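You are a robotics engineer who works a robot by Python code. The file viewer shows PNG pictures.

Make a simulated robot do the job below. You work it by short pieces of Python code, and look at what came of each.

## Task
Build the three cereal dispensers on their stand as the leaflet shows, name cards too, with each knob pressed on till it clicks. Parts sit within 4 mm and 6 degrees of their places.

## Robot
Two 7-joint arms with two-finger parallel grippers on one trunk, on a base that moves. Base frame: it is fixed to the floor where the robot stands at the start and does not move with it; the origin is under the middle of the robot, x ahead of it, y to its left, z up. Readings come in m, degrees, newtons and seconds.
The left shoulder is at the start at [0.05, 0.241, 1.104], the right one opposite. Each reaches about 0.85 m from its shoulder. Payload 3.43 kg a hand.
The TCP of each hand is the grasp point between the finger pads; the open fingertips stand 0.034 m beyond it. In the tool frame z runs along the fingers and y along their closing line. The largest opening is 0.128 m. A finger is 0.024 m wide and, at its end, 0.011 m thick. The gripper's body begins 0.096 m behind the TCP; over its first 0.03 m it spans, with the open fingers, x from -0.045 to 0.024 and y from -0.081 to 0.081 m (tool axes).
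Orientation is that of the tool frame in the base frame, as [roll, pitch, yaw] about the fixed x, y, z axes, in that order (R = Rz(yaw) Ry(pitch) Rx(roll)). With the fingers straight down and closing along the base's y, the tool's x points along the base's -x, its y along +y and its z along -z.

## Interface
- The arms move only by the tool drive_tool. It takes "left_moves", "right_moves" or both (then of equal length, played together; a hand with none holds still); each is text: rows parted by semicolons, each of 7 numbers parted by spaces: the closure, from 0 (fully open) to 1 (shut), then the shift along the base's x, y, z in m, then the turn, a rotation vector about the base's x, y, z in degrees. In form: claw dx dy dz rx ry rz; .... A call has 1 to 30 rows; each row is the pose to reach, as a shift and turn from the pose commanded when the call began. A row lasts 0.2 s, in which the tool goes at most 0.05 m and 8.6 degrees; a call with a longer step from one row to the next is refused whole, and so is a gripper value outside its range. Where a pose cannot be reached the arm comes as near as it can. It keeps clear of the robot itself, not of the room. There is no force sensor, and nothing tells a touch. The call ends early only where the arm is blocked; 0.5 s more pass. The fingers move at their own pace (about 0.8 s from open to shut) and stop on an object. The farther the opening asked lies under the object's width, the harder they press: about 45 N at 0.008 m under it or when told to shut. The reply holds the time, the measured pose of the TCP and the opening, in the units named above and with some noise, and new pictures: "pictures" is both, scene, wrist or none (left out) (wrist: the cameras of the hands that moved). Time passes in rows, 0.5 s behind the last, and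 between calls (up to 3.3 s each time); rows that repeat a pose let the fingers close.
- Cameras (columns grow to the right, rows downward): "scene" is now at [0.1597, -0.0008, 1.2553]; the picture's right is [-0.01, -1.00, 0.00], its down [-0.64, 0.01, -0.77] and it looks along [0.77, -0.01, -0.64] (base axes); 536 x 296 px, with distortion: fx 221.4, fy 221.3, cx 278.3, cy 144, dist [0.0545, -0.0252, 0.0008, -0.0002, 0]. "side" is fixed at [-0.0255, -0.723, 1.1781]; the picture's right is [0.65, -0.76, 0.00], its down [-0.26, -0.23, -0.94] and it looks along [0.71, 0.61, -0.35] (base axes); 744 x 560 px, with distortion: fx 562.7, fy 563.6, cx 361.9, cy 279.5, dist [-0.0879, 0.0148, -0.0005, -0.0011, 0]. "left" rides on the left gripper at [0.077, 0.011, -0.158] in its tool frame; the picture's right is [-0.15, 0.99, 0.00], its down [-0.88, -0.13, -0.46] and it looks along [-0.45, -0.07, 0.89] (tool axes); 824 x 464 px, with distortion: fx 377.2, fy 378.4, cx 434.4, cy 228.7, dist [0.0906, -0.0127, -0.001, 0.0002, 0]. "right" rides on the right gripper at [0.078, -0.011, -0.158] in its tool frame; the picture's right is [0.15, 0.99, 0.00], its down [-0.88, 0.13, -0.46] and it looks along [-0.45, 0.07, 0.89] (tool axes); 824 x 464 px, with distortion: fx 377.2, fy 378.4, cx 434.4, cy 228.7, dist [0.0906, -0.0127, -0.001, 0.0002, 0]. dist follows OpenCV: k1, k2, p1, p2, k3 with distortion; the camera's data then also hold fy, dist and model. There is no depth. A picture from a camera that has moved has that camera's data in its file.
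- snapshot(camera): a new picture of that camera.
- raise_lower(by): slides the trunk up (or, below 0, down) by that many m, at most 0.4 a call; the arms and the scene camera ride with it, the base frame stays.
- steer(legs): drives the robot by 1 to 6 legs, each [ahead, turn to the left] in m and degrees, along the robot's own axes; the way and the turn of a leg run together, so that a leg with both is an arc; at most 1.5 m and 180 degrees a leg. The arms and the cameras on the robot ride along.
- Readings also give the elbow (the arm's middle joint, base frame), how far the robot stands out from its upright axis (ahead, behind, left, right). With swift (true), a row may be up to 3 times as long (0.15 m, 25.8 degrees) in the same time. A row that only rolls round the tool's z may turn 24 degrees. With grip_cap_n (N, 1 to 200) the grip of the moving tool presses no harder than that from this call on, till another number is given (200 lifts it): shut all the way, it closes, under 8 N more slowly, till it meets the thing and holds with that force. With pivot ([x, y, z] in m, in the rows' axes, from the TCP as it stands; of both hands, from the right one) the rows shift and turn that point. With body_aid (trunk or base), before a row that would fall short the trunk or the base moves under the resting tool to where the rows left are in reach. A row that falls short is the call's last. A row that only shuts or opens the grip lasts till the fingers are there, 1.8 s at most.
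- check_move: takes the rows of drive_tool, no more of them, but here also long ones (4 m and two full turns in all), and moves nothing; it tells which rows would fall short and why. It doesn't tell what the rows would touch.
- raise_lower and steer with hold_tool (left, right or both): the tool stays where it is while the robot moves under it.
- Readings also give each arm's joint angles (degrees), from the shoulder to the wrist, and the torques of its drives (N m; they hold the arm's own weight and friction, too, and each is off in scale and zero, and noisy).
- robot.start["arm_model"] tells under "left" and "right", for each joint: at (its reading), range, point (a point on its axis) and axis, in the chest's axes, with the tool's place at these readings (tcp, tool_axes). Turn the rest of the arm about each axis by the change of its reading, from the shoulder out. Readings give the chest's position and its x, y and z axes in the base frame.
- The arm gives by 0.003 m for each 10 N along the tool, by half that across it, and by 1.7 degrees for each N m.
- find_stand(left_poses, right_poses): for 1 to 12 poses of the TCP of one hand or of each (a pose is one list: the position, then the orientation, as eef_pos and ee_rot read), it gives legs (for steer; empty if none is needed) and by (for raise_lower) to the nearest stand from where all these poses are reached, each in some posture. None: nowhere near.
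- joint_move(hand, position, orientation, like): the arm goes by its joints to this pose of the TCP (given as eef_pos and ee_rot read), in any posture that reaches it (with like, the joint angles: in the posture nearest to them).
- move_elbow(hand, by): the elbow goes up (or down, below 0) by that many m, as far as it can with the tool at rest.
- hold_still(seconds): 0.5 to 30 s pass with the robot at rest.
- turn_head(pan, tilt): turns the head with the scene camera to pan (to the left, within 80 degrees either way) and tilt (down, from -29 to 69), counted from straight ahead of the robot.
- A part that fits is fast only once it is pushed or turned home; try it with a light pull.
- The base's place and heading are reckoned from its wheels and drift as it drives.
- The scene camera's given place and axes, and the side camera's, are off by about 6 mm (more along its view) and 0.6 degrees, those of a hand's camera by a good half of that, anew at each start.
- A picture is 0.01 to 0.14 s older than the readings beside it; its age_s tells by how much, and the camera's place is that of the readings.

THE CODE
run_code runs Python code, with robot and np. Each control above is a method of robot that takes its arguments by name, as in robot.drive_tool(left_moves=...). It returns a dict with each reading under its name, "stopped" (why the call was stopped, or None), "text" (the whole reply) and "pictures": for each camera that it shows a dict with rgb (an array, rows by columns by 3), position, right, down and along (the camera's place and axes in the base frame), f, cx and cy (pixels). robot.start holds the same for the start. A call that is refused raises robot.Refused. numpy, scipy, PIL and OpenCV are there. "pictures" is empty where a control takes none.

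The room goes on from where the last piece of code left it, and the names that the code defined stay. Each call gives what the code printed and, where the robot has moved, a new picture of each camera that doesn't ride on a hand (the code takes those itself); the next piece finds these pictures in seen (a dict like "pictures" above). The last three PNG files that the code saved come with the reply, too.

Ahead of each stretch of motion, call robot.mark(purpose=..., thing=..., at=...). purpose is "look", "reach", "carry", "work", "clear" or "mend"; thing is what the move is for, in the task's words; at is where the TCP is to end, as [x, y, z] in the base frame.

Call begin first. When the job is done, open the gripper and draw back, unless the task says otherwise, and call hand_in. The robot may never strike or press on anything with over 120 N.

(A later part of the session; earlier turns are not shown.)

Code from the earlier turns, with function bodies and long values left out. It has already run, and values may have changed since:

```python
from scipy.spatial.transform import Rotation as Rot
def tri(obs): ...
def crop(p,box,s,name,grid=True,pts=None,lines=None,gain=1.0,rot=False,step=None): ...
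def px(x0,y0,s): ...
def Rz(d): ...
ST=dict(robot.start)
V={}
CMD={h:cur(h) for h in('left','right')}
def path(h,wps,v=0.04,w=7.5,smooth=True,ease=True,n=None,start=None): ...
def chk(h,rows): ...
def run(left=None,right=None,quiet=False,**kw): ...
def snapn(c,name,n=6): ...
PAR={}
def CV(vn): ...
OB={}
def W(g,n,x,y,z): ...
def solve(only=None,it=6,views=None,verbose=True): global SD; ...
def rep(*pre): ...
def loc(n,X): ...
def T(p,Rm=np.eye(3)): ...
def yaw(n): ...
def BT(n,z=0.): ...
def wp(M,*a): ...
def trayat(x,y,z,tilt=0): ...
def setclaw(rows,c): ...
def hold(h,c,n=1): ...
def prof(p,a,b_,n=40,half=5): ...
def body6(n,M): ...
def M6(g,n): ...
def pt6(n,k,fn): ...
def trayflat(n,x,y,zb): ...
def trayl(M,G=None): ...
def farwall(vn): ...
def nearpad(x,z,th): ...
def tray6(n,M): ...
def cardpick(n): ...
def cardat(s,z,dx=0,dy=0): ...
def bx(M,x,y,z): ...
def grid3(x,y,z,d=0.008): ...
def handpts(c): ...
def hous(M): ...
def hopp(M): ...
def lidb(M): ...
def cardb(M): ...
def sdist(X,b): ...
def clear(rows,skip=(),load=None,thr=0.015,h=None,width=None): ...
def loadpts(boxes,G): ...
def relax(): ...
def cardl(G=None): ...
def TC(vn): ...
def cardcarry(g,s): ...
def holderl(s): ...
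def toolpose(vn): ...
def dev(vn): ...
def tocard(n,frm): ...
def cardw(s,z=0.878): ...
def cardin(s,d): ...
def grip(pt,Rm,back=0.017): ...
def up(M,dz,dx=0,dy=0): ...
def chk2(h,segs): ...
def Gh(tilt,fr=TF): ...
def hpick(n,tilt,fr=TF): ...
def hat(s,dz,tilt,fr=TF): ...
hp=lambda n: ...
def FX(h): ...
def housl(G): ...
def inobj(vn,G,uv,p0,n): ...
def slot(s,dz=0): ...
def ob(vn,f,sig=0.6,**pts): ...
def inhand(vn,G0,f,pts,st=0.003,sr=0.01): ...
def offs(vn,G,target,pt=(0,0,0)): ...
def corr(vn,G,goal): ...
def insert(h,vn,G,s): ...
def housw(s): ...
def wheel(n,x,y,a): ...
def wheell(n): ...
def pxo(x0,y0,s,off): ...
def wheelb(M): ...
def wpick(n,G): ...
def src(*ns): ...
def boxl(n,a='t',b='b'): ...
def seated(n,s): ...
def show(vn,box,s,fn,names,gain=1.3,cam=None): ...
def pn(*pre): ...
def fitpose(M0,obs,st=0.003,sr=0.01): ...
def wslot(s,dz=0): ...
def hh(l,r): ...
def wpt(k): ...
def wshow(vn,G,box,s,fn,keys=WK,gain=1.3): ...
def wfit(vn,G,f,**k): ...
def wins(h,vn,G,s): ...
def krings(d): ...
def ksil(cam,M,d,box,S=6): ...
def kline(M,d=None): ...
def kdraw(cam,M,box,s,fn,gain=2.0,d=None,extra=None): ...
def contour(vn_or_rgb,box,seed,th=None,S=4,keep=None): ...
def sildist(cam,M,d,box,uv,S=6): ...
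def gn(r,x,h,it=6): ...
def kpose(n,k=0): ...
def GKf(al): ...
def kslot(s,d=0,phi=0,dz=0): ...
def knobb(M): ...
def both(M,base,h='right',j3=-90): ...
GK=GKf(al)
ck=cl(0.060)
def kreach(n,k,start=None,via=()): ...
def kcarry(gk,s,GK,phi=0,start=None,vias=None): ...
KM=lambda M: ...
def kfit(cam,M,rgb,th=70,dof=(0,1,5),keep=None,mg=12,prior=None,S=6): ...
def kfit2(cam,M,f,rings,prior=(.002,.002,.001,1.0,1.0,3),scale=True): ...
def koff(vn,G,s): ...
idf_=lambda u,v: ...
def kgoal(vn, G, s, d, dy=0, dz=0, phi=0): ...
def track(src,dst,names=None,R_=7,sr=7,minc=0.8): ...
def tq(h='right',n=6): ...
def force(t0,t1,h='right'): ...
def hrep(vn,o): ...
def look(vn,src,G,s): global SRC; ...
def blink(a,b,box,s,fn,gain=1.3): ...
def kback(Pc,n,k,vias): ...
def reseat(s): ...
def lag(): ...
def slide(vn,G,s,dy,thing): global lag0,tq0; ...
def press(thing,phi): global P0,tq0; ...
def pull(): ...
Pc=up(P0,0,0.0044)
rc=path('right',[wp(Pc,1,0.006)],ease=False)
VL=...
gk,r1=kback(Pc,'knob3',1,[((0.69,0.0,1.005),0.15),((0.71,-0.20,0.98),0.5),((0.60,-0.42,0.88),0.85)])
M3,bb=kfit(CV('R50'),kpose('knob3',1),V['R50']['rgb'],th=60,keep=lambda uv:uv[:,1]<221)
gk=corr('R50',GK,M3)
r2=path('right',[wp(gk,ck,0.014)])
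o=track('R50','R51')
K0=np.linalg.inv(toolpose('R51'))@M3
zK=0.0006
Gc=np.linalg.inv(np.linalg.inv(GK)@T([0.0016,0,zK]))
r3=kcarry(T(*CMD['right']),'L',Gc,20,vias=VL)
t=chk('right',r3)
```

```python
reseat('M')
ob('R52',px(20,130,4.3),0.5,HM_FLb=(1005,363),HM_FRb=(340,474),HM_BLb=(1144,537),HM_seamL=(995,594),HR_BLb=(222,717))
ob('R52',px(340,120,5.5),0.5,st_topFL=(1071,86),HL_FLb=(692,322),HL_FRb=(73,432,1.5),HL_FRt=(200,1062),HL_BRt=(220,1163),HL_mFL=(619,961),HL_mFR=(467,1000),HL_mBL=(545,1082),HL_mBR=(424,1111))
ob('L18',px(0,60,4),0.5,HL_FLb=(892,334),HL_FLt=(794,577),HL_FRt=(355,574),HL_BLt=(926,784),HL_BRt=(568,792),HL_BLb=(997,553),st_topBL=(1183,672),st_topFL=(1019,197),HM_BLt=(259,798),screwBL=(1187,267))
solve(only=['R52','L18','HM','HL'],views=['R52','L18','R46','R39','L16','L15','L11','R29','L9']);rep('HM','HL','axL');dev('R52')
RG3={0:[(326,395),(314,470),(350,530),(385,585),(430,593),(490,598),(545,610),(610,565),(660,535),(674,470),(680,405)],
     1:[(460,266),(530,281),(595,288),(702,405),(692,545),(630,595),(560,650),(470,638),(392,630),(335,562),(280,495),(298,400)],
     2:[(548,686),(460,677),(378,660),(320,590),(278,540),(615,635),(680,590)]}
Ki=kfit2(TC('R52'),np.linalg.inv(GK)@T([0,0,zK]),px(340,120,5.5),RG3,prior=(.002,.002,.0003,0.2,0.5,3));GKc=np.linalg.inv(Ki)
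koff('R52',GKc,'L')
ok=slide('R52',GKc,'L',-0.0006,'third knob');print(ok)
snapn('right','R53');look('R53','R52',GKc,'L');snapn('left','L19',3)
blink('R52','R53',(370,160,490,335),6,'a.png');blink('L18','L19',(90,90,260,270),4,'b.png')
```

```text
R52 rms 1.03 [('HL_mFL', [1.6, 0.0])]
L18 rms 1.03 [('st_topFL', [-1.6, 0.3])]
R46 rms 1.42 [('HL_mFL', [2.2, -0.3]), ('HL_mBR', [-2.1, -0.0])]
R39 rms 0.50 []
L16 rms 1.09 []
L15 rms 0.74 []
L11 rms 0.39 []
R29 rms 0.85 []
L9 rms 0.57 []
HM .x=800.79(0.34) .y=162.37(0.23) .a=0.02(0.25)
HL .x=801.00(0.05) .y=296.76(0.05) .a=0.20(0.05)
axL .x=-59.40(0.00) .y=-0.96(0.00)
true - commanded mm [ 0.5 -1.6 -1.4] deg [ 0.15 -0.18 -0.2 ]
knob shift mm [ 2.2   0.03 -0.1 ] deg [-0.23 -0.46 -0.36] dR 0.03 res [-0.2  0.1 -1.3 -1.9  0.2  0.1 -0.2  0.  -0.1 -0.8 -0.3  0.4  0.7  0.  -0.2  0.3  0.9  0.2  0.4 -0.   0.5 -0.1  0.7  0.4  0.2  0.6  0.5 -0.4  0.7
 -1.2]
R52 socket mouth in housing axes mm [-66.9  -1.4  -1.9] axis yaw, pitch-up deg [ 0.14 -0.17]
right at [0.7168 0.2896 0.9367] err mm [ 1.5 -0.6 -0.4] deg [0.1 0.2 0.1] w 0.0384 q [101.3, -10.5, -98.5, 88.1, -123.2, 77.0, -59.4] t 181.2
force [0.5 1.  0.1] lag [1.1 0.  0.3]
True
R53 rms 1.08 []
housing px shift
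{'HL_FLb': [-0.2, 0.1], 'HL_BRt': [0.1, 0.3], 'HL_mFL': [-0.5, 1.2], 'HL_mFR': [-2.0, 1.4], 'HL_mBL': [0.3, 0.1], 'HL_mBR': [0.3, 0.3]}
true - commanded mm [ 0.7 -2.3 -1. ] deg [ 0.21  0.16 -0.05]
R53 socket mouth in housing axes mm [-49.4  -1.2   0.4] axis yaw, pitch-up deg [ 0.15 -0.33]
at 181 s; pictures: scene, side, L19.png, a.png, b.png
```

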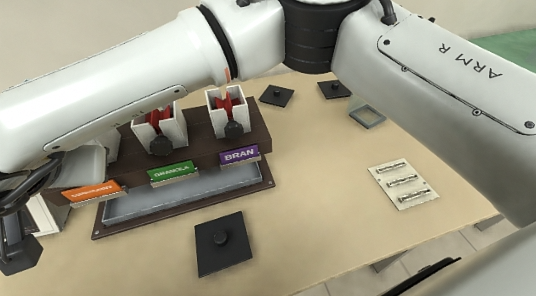

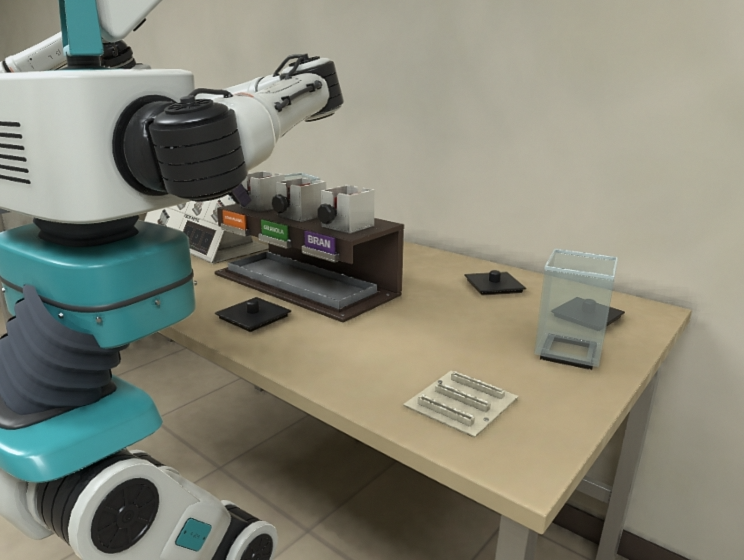

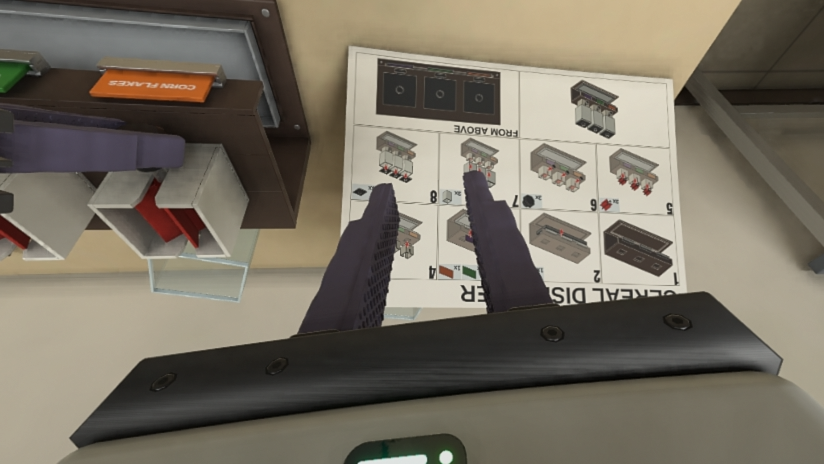

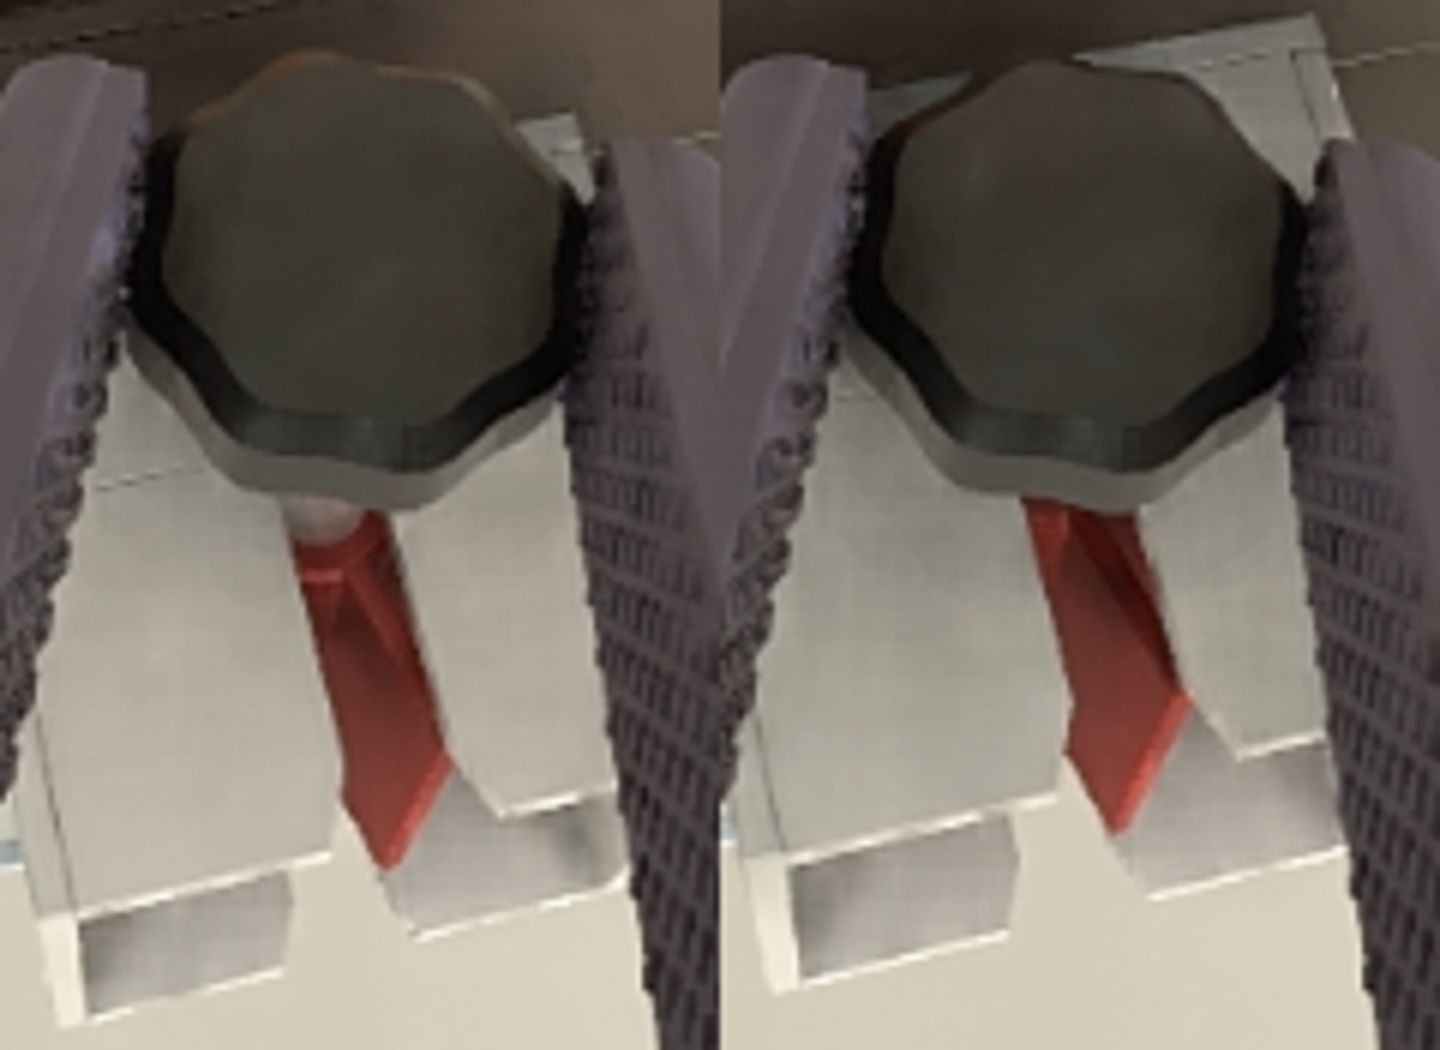

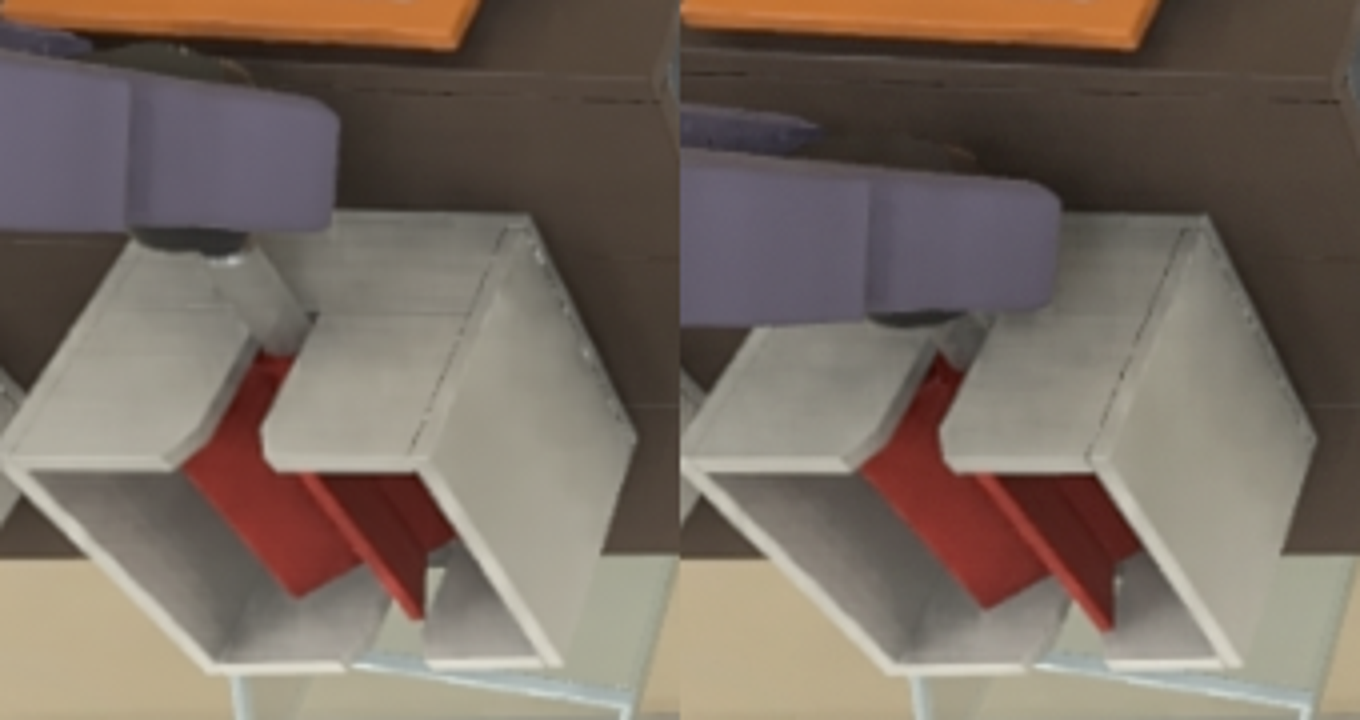

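```python
OB['R53'].update({n:(*q,0.5) for n,q in track('R52','R53',names=['HL_']).items()})
tq0=np.array(ST['right_joint torques']);P0=up(T(*CMD['right']),-0.0003,-0.0003,0.0007);b=0.0018
rows=path('right',[wp(up(P0,-0.0002,0.006),1,0.003),wp(up(P0,-b*0.94,0.014,0.0004),1,0.003)],ease=False,smooth=False)
robot.mark(purpose='work',thing='third knob',at=rows[-1][1].tolist());run(right=rows);print('force',force(tq0,ST['right_joint torques']))
snapn('right','R54');look('R54','R53',GKc,'L');snapn('left','L20',3)
pull()
snapn('right','R55');look('R55','R53',GKc,'L');snapn('left','L21',3)
blink('R54','R55',(370,160,490,335),6,'a.png');blink('L20','L21',(90,90,260,270),4,'b.png')
```

```text
right at [0.722  0.2914 0.9372] err mm [-7.   0.1  2.1] deg [0.1 0.7 0.1] w 0.0384 q [101.0, -10.5, -98.4, 86.1, -122.4, 76.0, -61.1] t 182.5
force [12.9  5.  -2.5]
R54 rms 1.29 []
housing px shift
{'HL_FLb': [1.1, 1.1], 'HL_BRt': [0.0, -0.0], 'HL_mFL': [1.2, 1.4], 'HL_mFR': [0.4, 1.8], 'HL_mBL': [-0.1, 0.1], 'HL_mBR': [0.4, -0.2]}
true - commanded mm [-6.8 -2.2  1.2] deg [ 0.2   0.78 -0.13]
R54 socket mouth in housing axes mm [-43.4  -0.1   0.2] axis yaw, pitch-up deg [ 0.07 -0.95]
right at [0.7161 0.2899 0.9361] err mm [ 1.9 -1.  -0.7] deg [0.2 0.1 0.2] w 0.0384 q [101.4, -10.6, -98.5, 87.9, -123.2, 76.9, -59.4] t 183.4
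force [-1.2 -1.6  1.1]
R55 rms 1.72 [('HM_BLb', [-1.7, -1.6])]
housing px shift
{'HL_FLb': [1.0, -0.6], 'HL_BRt': [-0.1, -0.2], 'HL_mFL': [0.9, -0.3], 'HL_mFR': [1.8, -0.1], 'HL_mBL': [0.3, 0.1], 'HL_mBR': [-0.9, 0.3]}
true - commanded mm [ 2.3 -1.8 -0.4] deg [ 0.29  0.11 -0.1 ]
R55 socket mouth in housing axes mm [-48.9   0.1   0.7] axis yaw, pitch-up deg [ 0.1  -0.29]
at 183 s; pictures: scene, side, L21.png, a.png, b.png
```

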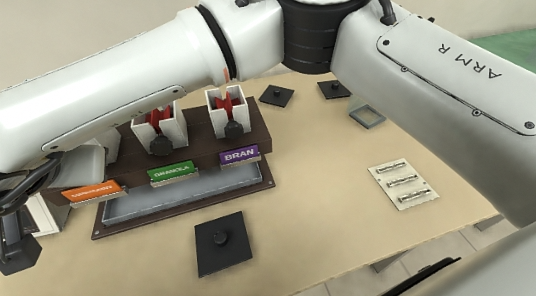

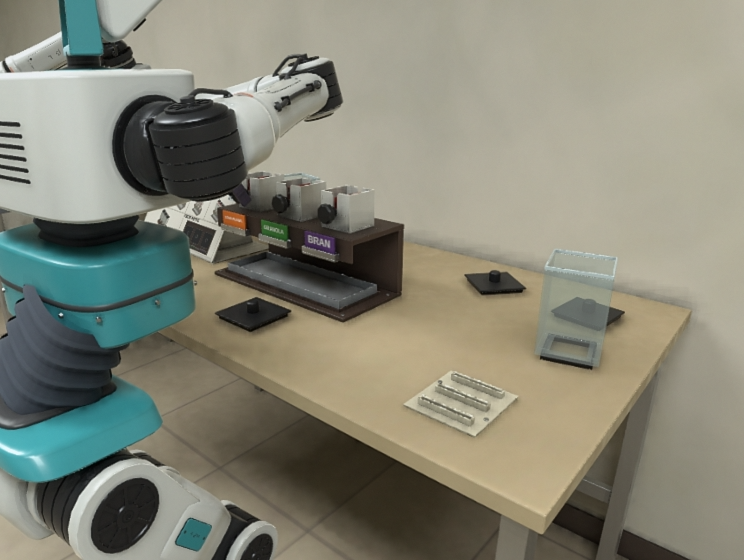

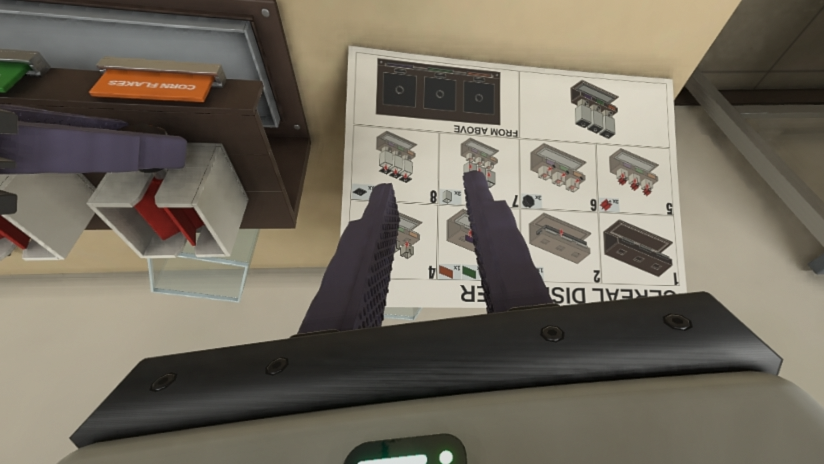

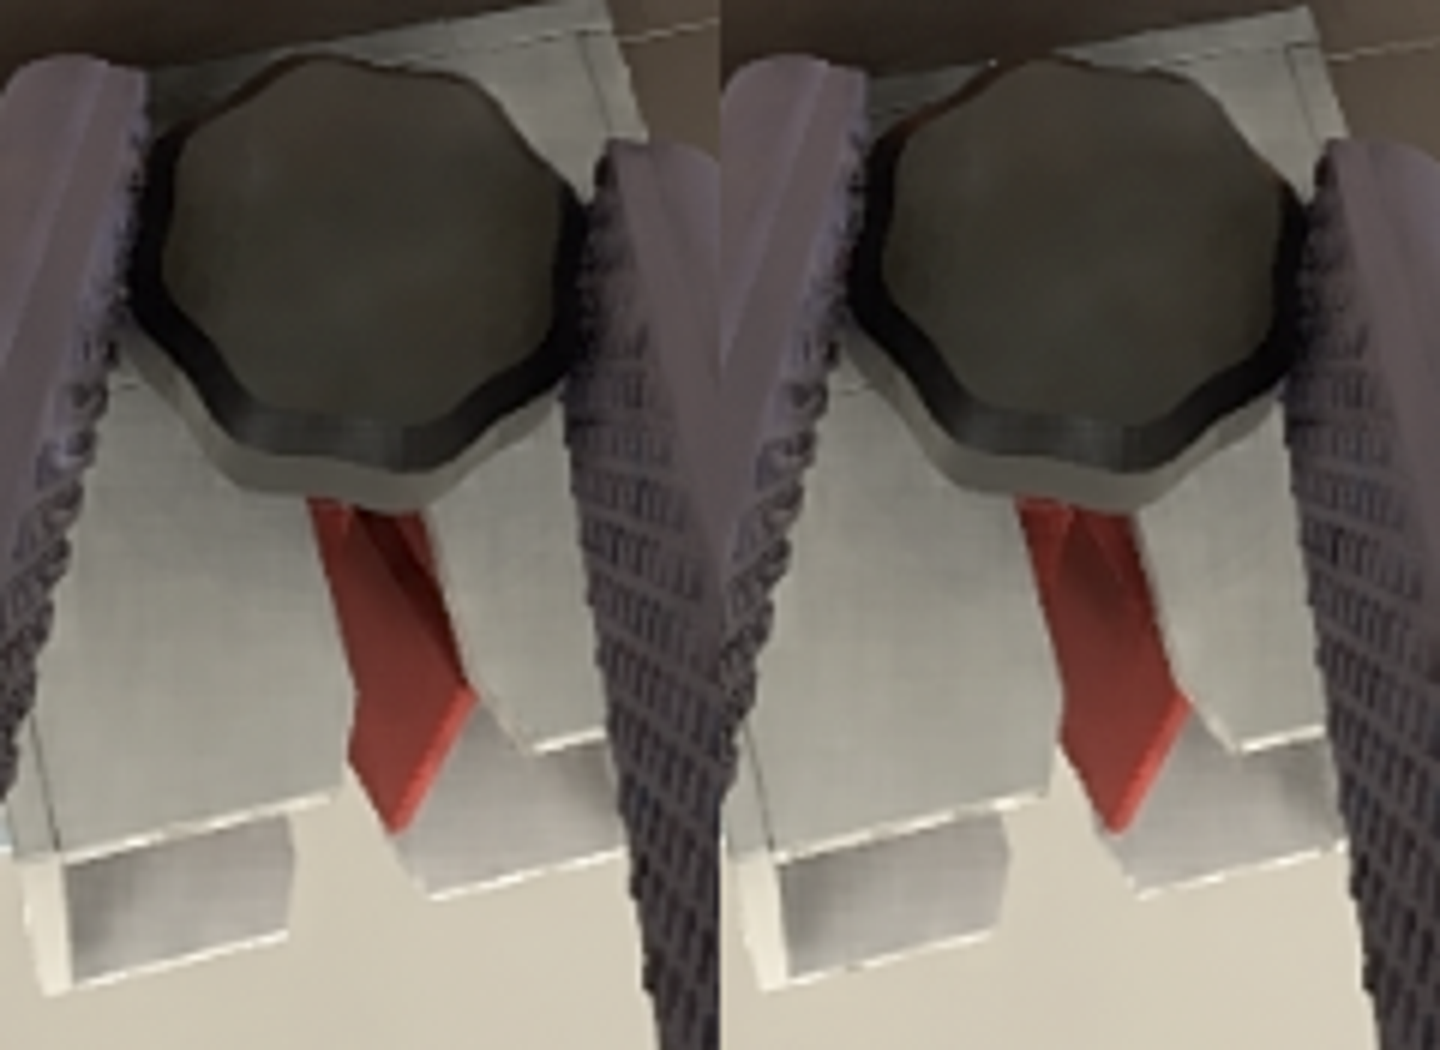

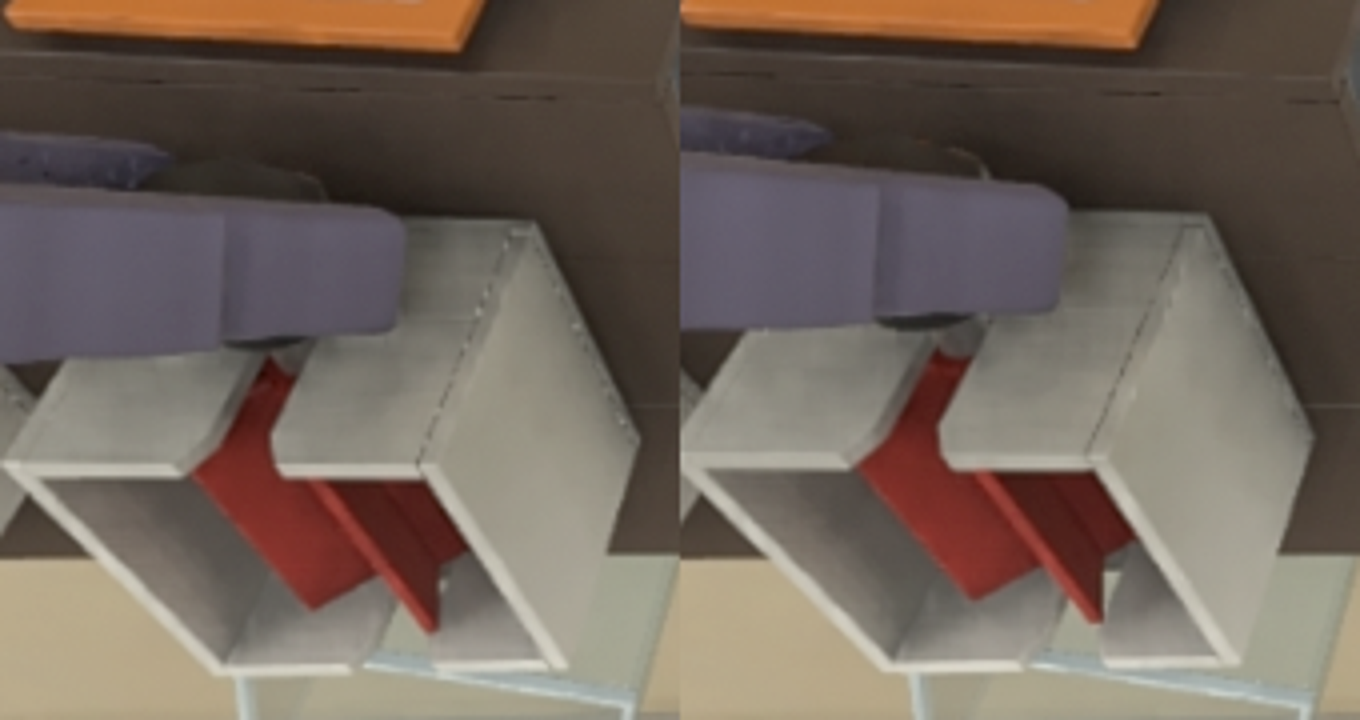

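```python
rows=path('right',[wp(up(P0,0,-0.0028),1,0.005)],ease=False);run(right=rows);print('force',force(tq0,ST['right_joint torques']))
snapn('right','R56');look('R56','R53',GKc,'L');snapn('left','L22',3)
blink('R54','R56',(370,160,490,335),6,'a.png');blink('L21','L22',(90,90,260,270),4,'b.png')
```

```text
right at [0.7165 0.2903 0.936 ] err mm [ 4.3 -0.6 -0.8] deg [ 0.2 -0.3  0.1] w 0.0384 q [101.4, -10.7, -98.7, 88.2, -123.6, 77.1, -58.9] t 183.8
force [-4.5 -2.   1.5]
R56 rms 1.27 []
housing px shift
{'HL_FLb': [0.9, -0.6], 'HL_BRt': [-0.4, 0.8], 'HL_mFL': [0.6, -0.4], 'HL_mFR': [0.6, -0.5], 'HL_mBL': [0.3, 0.7], 'HL_mBR': [0.1, 0.7]}
true - commanded mm [ 3.5 -2.5 -0.7] deg [ 0.33 -0.16 -0.11]
R56 socket mouth in housing axes mm [-49.6  -0.6   0.6] axis yaw, pitch-up deg [ 0.09 -0.02]
at 184 s; pictures: scene, side, L22.png, a.png, b.png
```

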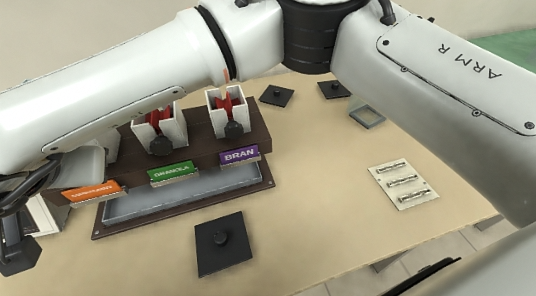

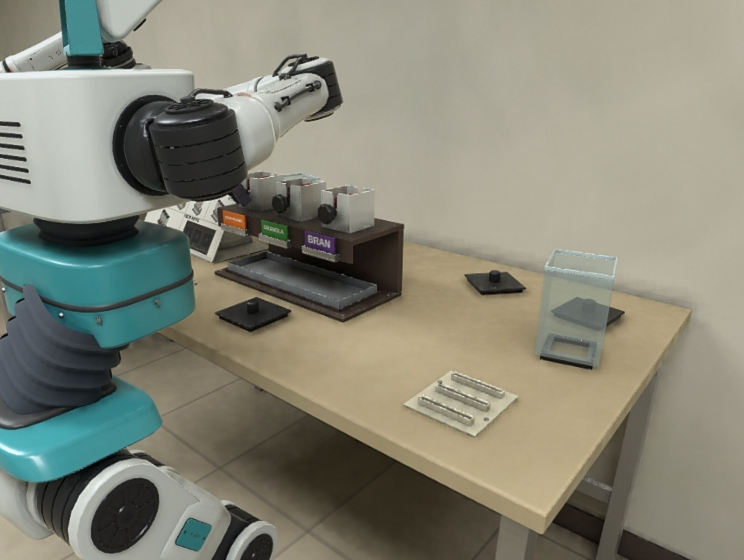

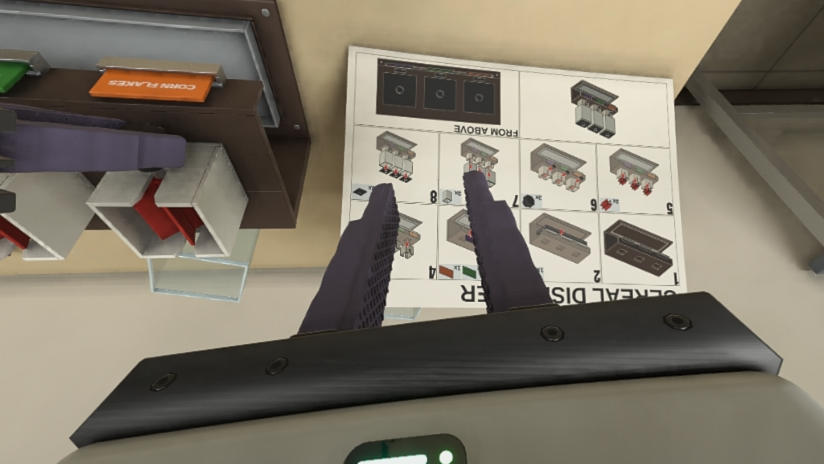

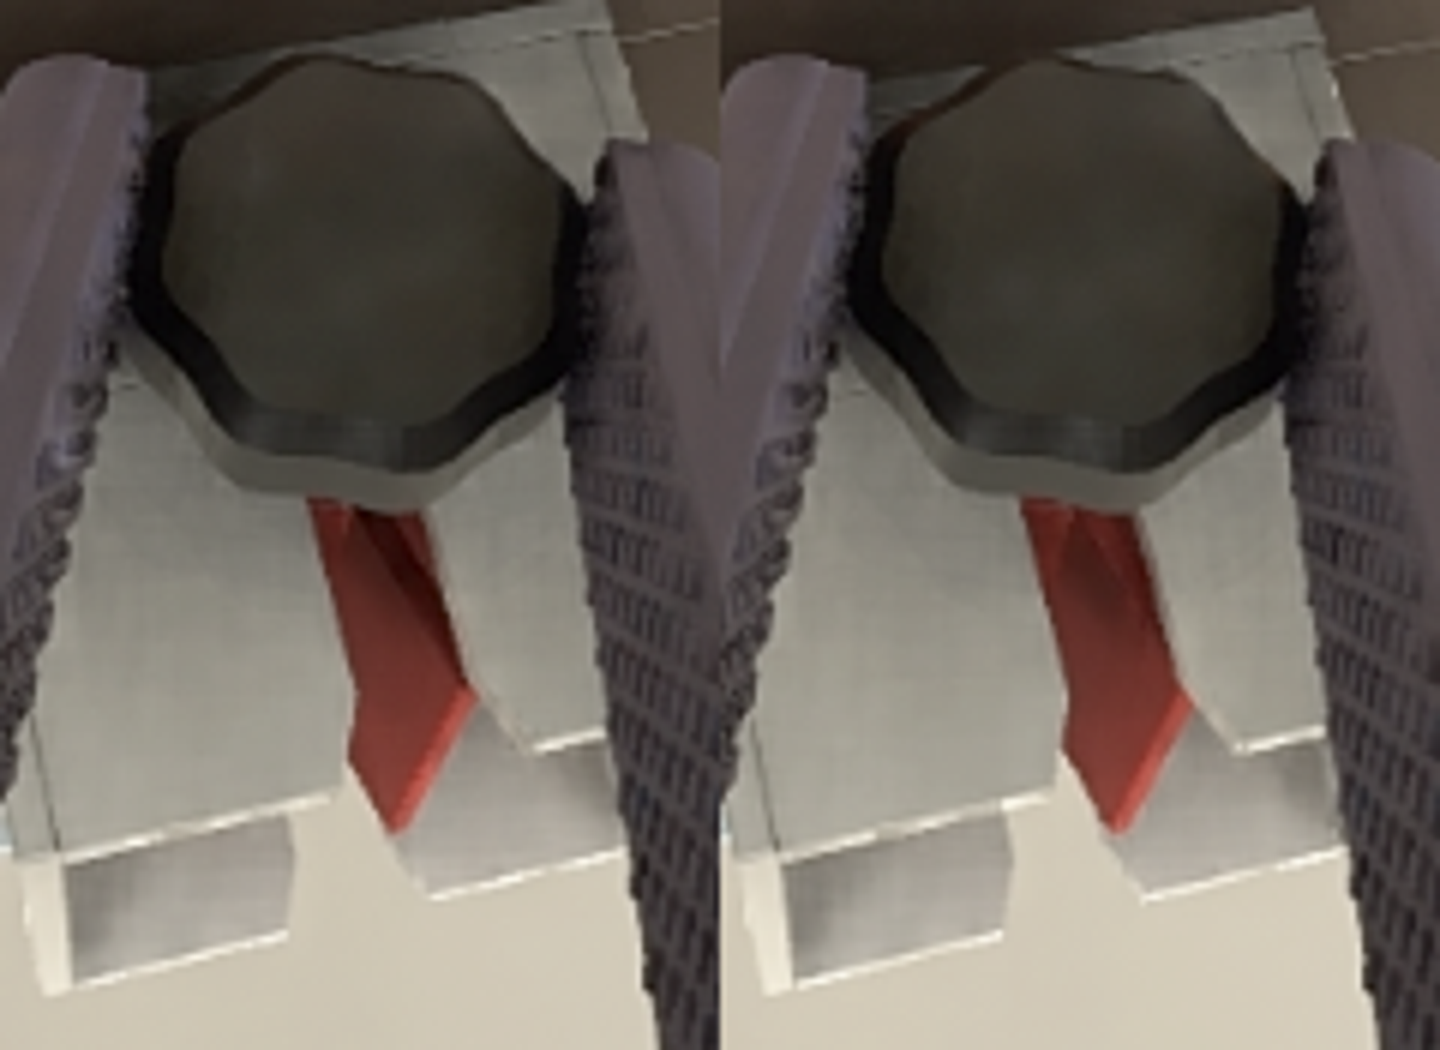

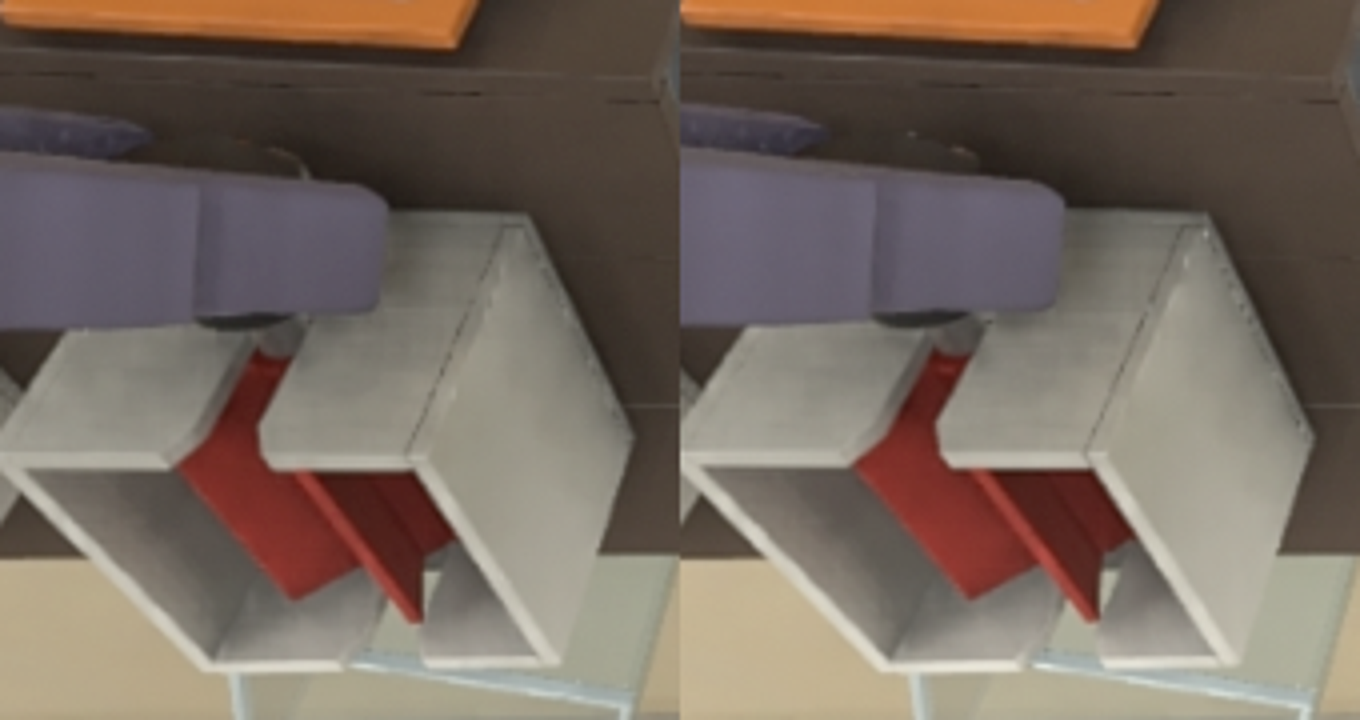

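```python
def hq(n,w,z): return [np.array(W(PAR,n,a*w,b*w,z)) for a,b in((-1,-1),(1,-1),(1,1),(-1,1),(-1,-1))]
crop(CV('D13'),(525,240,630,380),7,'a.png',gain=1.0,grid=False,pts=hq('hop3',0.0528,0.888)+hq('hop3',0.0528,0.7315)+hq('hop3',0.043,0.7195))
crop(CV('R50'),(715,0,824,185),6,'b.png',gain=1.0,grid=False,pts=hq('hop3',0.0528,0.7315)+hq('hop3',0.043,0.7195))
crop(CV('R35'),(540,0,740,170),6,'c.png',gain=1.0,grid=False,pts=hq('hop2',0.0528,0.7315)+hq('hop2',0.043,0.7195)+hq('hop2',0.0528,0.888))
```

```text
at 184 s; pictures: a.png, b.png, c.png
```

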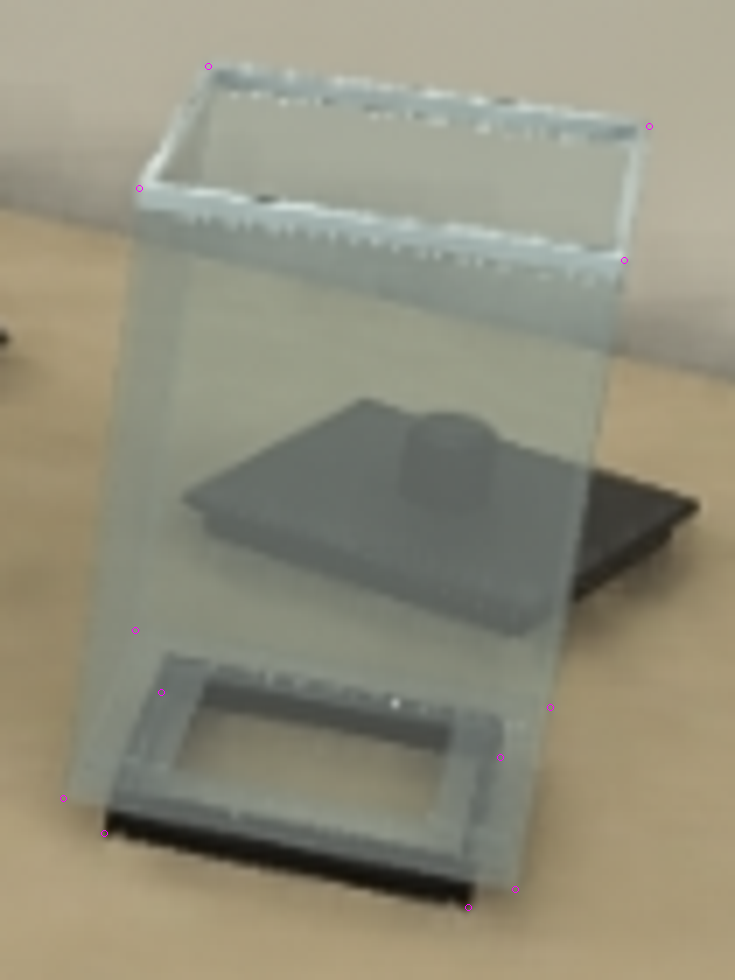

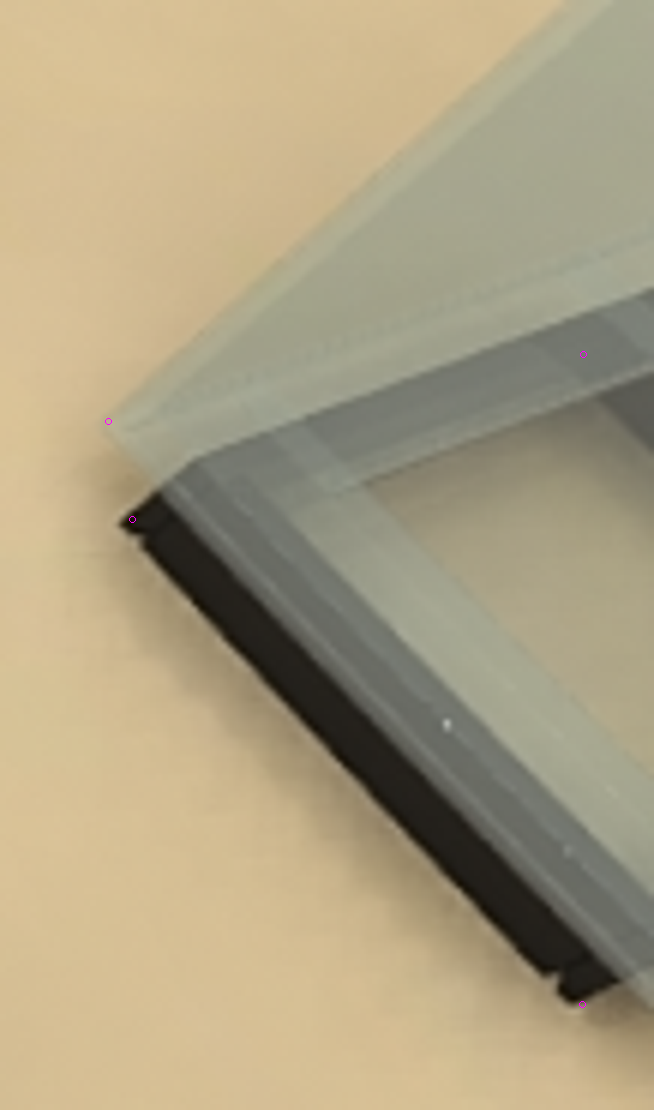

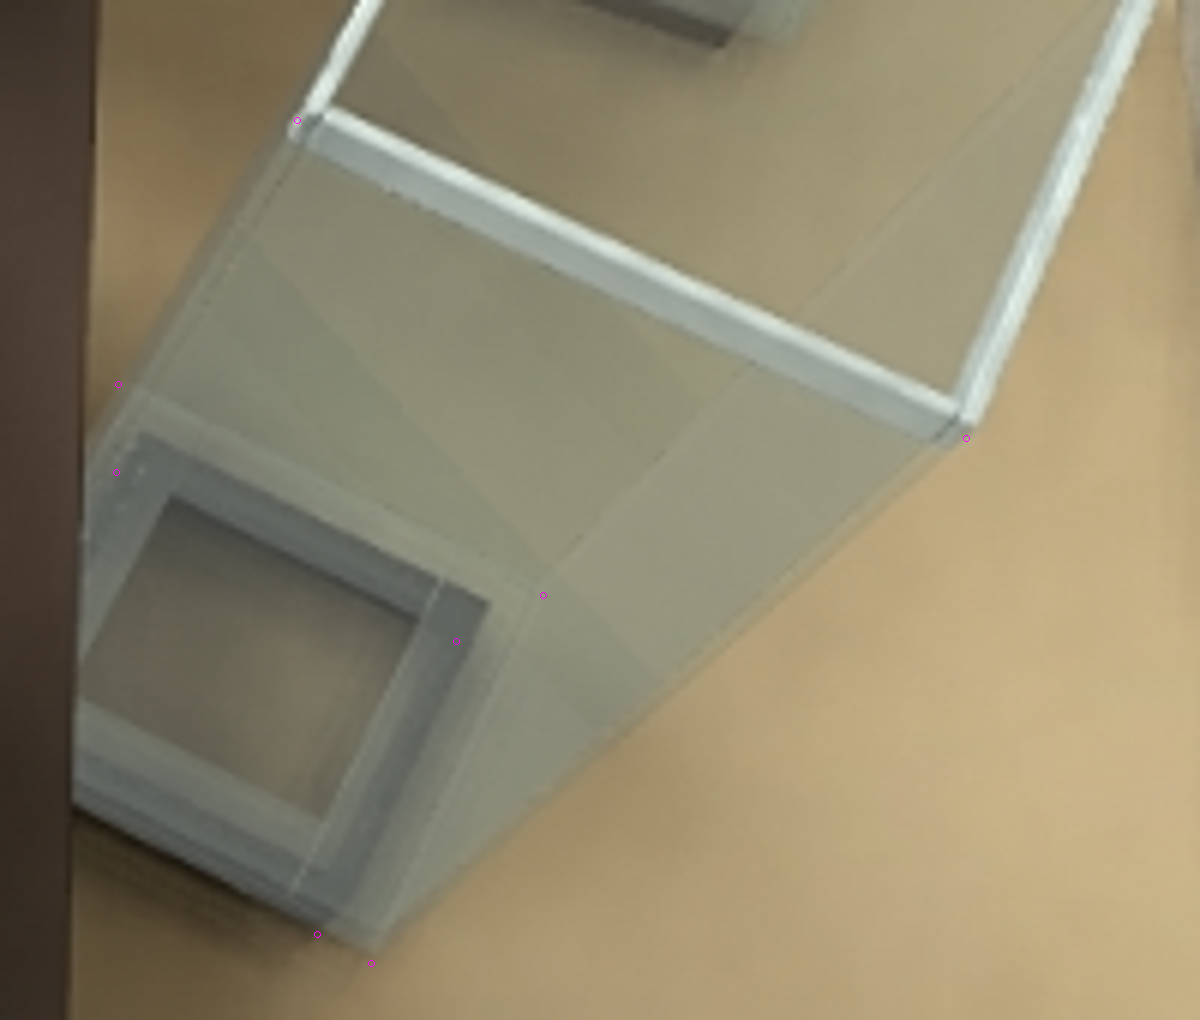

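```python
snapn('side','D15',6)
for v in('D1','D2','D13','D15'): print(v,V[v]['st']['robot x, y, heading'],V[v]['st']['chest position'])
crop(CV('D13'),(0,200,300,560),3,'a.png',gain=1.2)
crop(CV('D15'),(0,200,300,560),3,'b.png',gain=1.2)
crop(CV('R50'),(60,0,400,260),3,'c.png',gain=1.0)
```

```text
D1 [0.2536, 0.0575, 24.5] [0.2534, 0.0563, 1.1037]
D2 [0.2518, 0.0554, 24.5] [0.2535, 0.0553, 1.103]
D13 [0.2518, 0.0554, 24.5] [0.2535, 0.0565, 1.0906]
D15 [0.2515, 0.0522, 7.3] [0.2531, 0.056, 1.0986]
at 184 s; pictures: a.png, b.png, c.png
```

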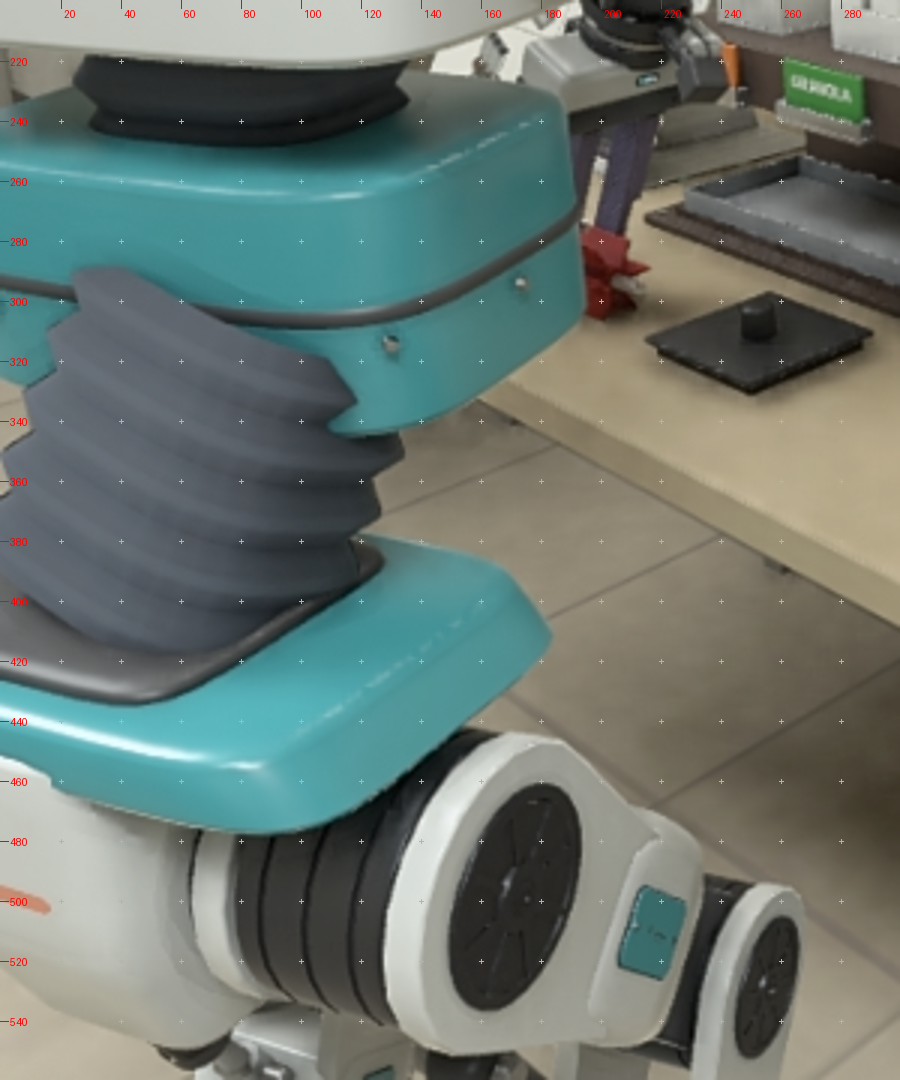

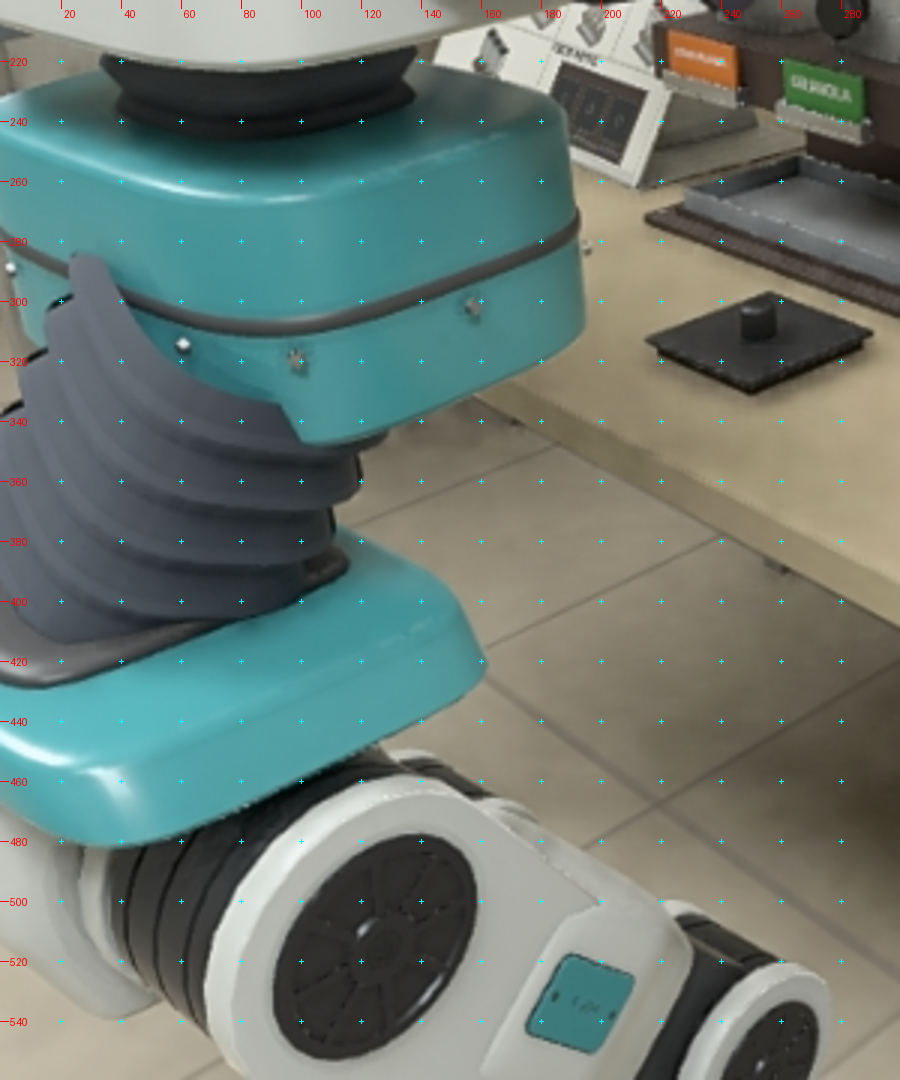

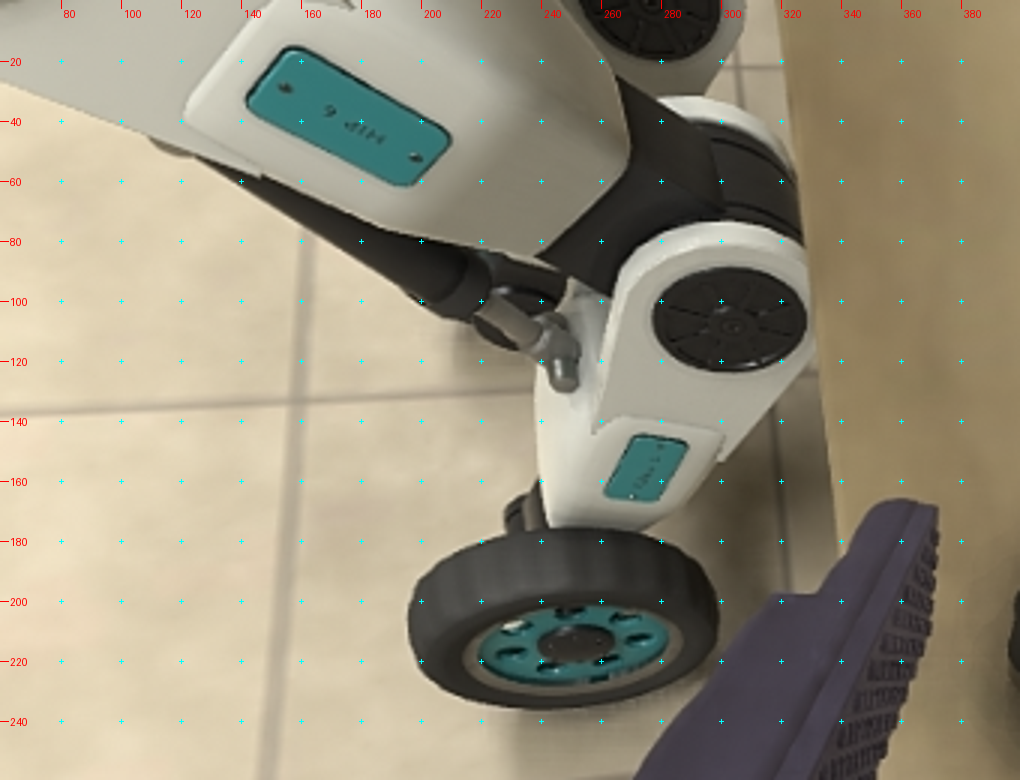

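```python
def inrob(vn):
    cv=dict(CV(vn));st=V[vn]['st'];A=Rz(-st['robot x, y, heading'][2]);o=np.array(st['chest position'])
    cv['position']=A@(cv['position']-o)
    for k in('right','down','along'): cv[k]=A@cv[k]
    return cv
a,b=inrob('D13'),inrob('D15')
for n,p,q in(('belly screw front',(173.5,294),(157.5,302)),('belly screw rear',(130,314),(98.5,320)),('hip plate front corner',(183,411),(161.5,420)),('hip plate rear corner',(85,455),(38,457)),('hip disc',(170,497),(125,513)),('knee disc',(255,528),(255,555)),('belly bottom rear',(120,344),(105,347)),('belly front seam',(193,270),(193,273))):
    X,e=tri([(a,*p),(b,*q)]);print(n,X.round(3),'z',round(X[2]+1.095,3),e)
```

```text
belly screw front [ 0.039 -0.141 -0.203] z 0.892 [array([0.1, 0.6]), array([-0.1, -0.6])]
belly screw rear [-0.04  -0.129 -0.202] z 0.893 [array([0.2, 1. ]), array([-0.2, -1. ])]
hip plate front corner [ 0.012 -0.151 -0.371] z 0.724 [array([-0.5, -1.6]), array([0.1, 1.8])]
hip plate rear corner [-0.14  -0.112 -0.351] z 0.744 [array([0.2, 0.9]), array([-0.1, -0.9])]
hip disc [-0.083 -0.182 -0.444] z 0.651 [array([0. , 0.2]), array([-0.1, -0.2])]
knee disc [ 0.127 -0.186 -0.696] z 0.399 [array([0.2, 0.7]), array([-0.2, -0.8])]
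belly bottom rear [-0.008 -0.077 -0.268] z 0.827 [array([0.1, 0.8]), array([-0.1, -0.8])]
belly front seam [ 0.114 -0.126 -0.191] z 0.904 [array([-0.3, -1.5]), array([0.1, 1.7])]
at 184 s; pictures: none, as the robot has not moved
```

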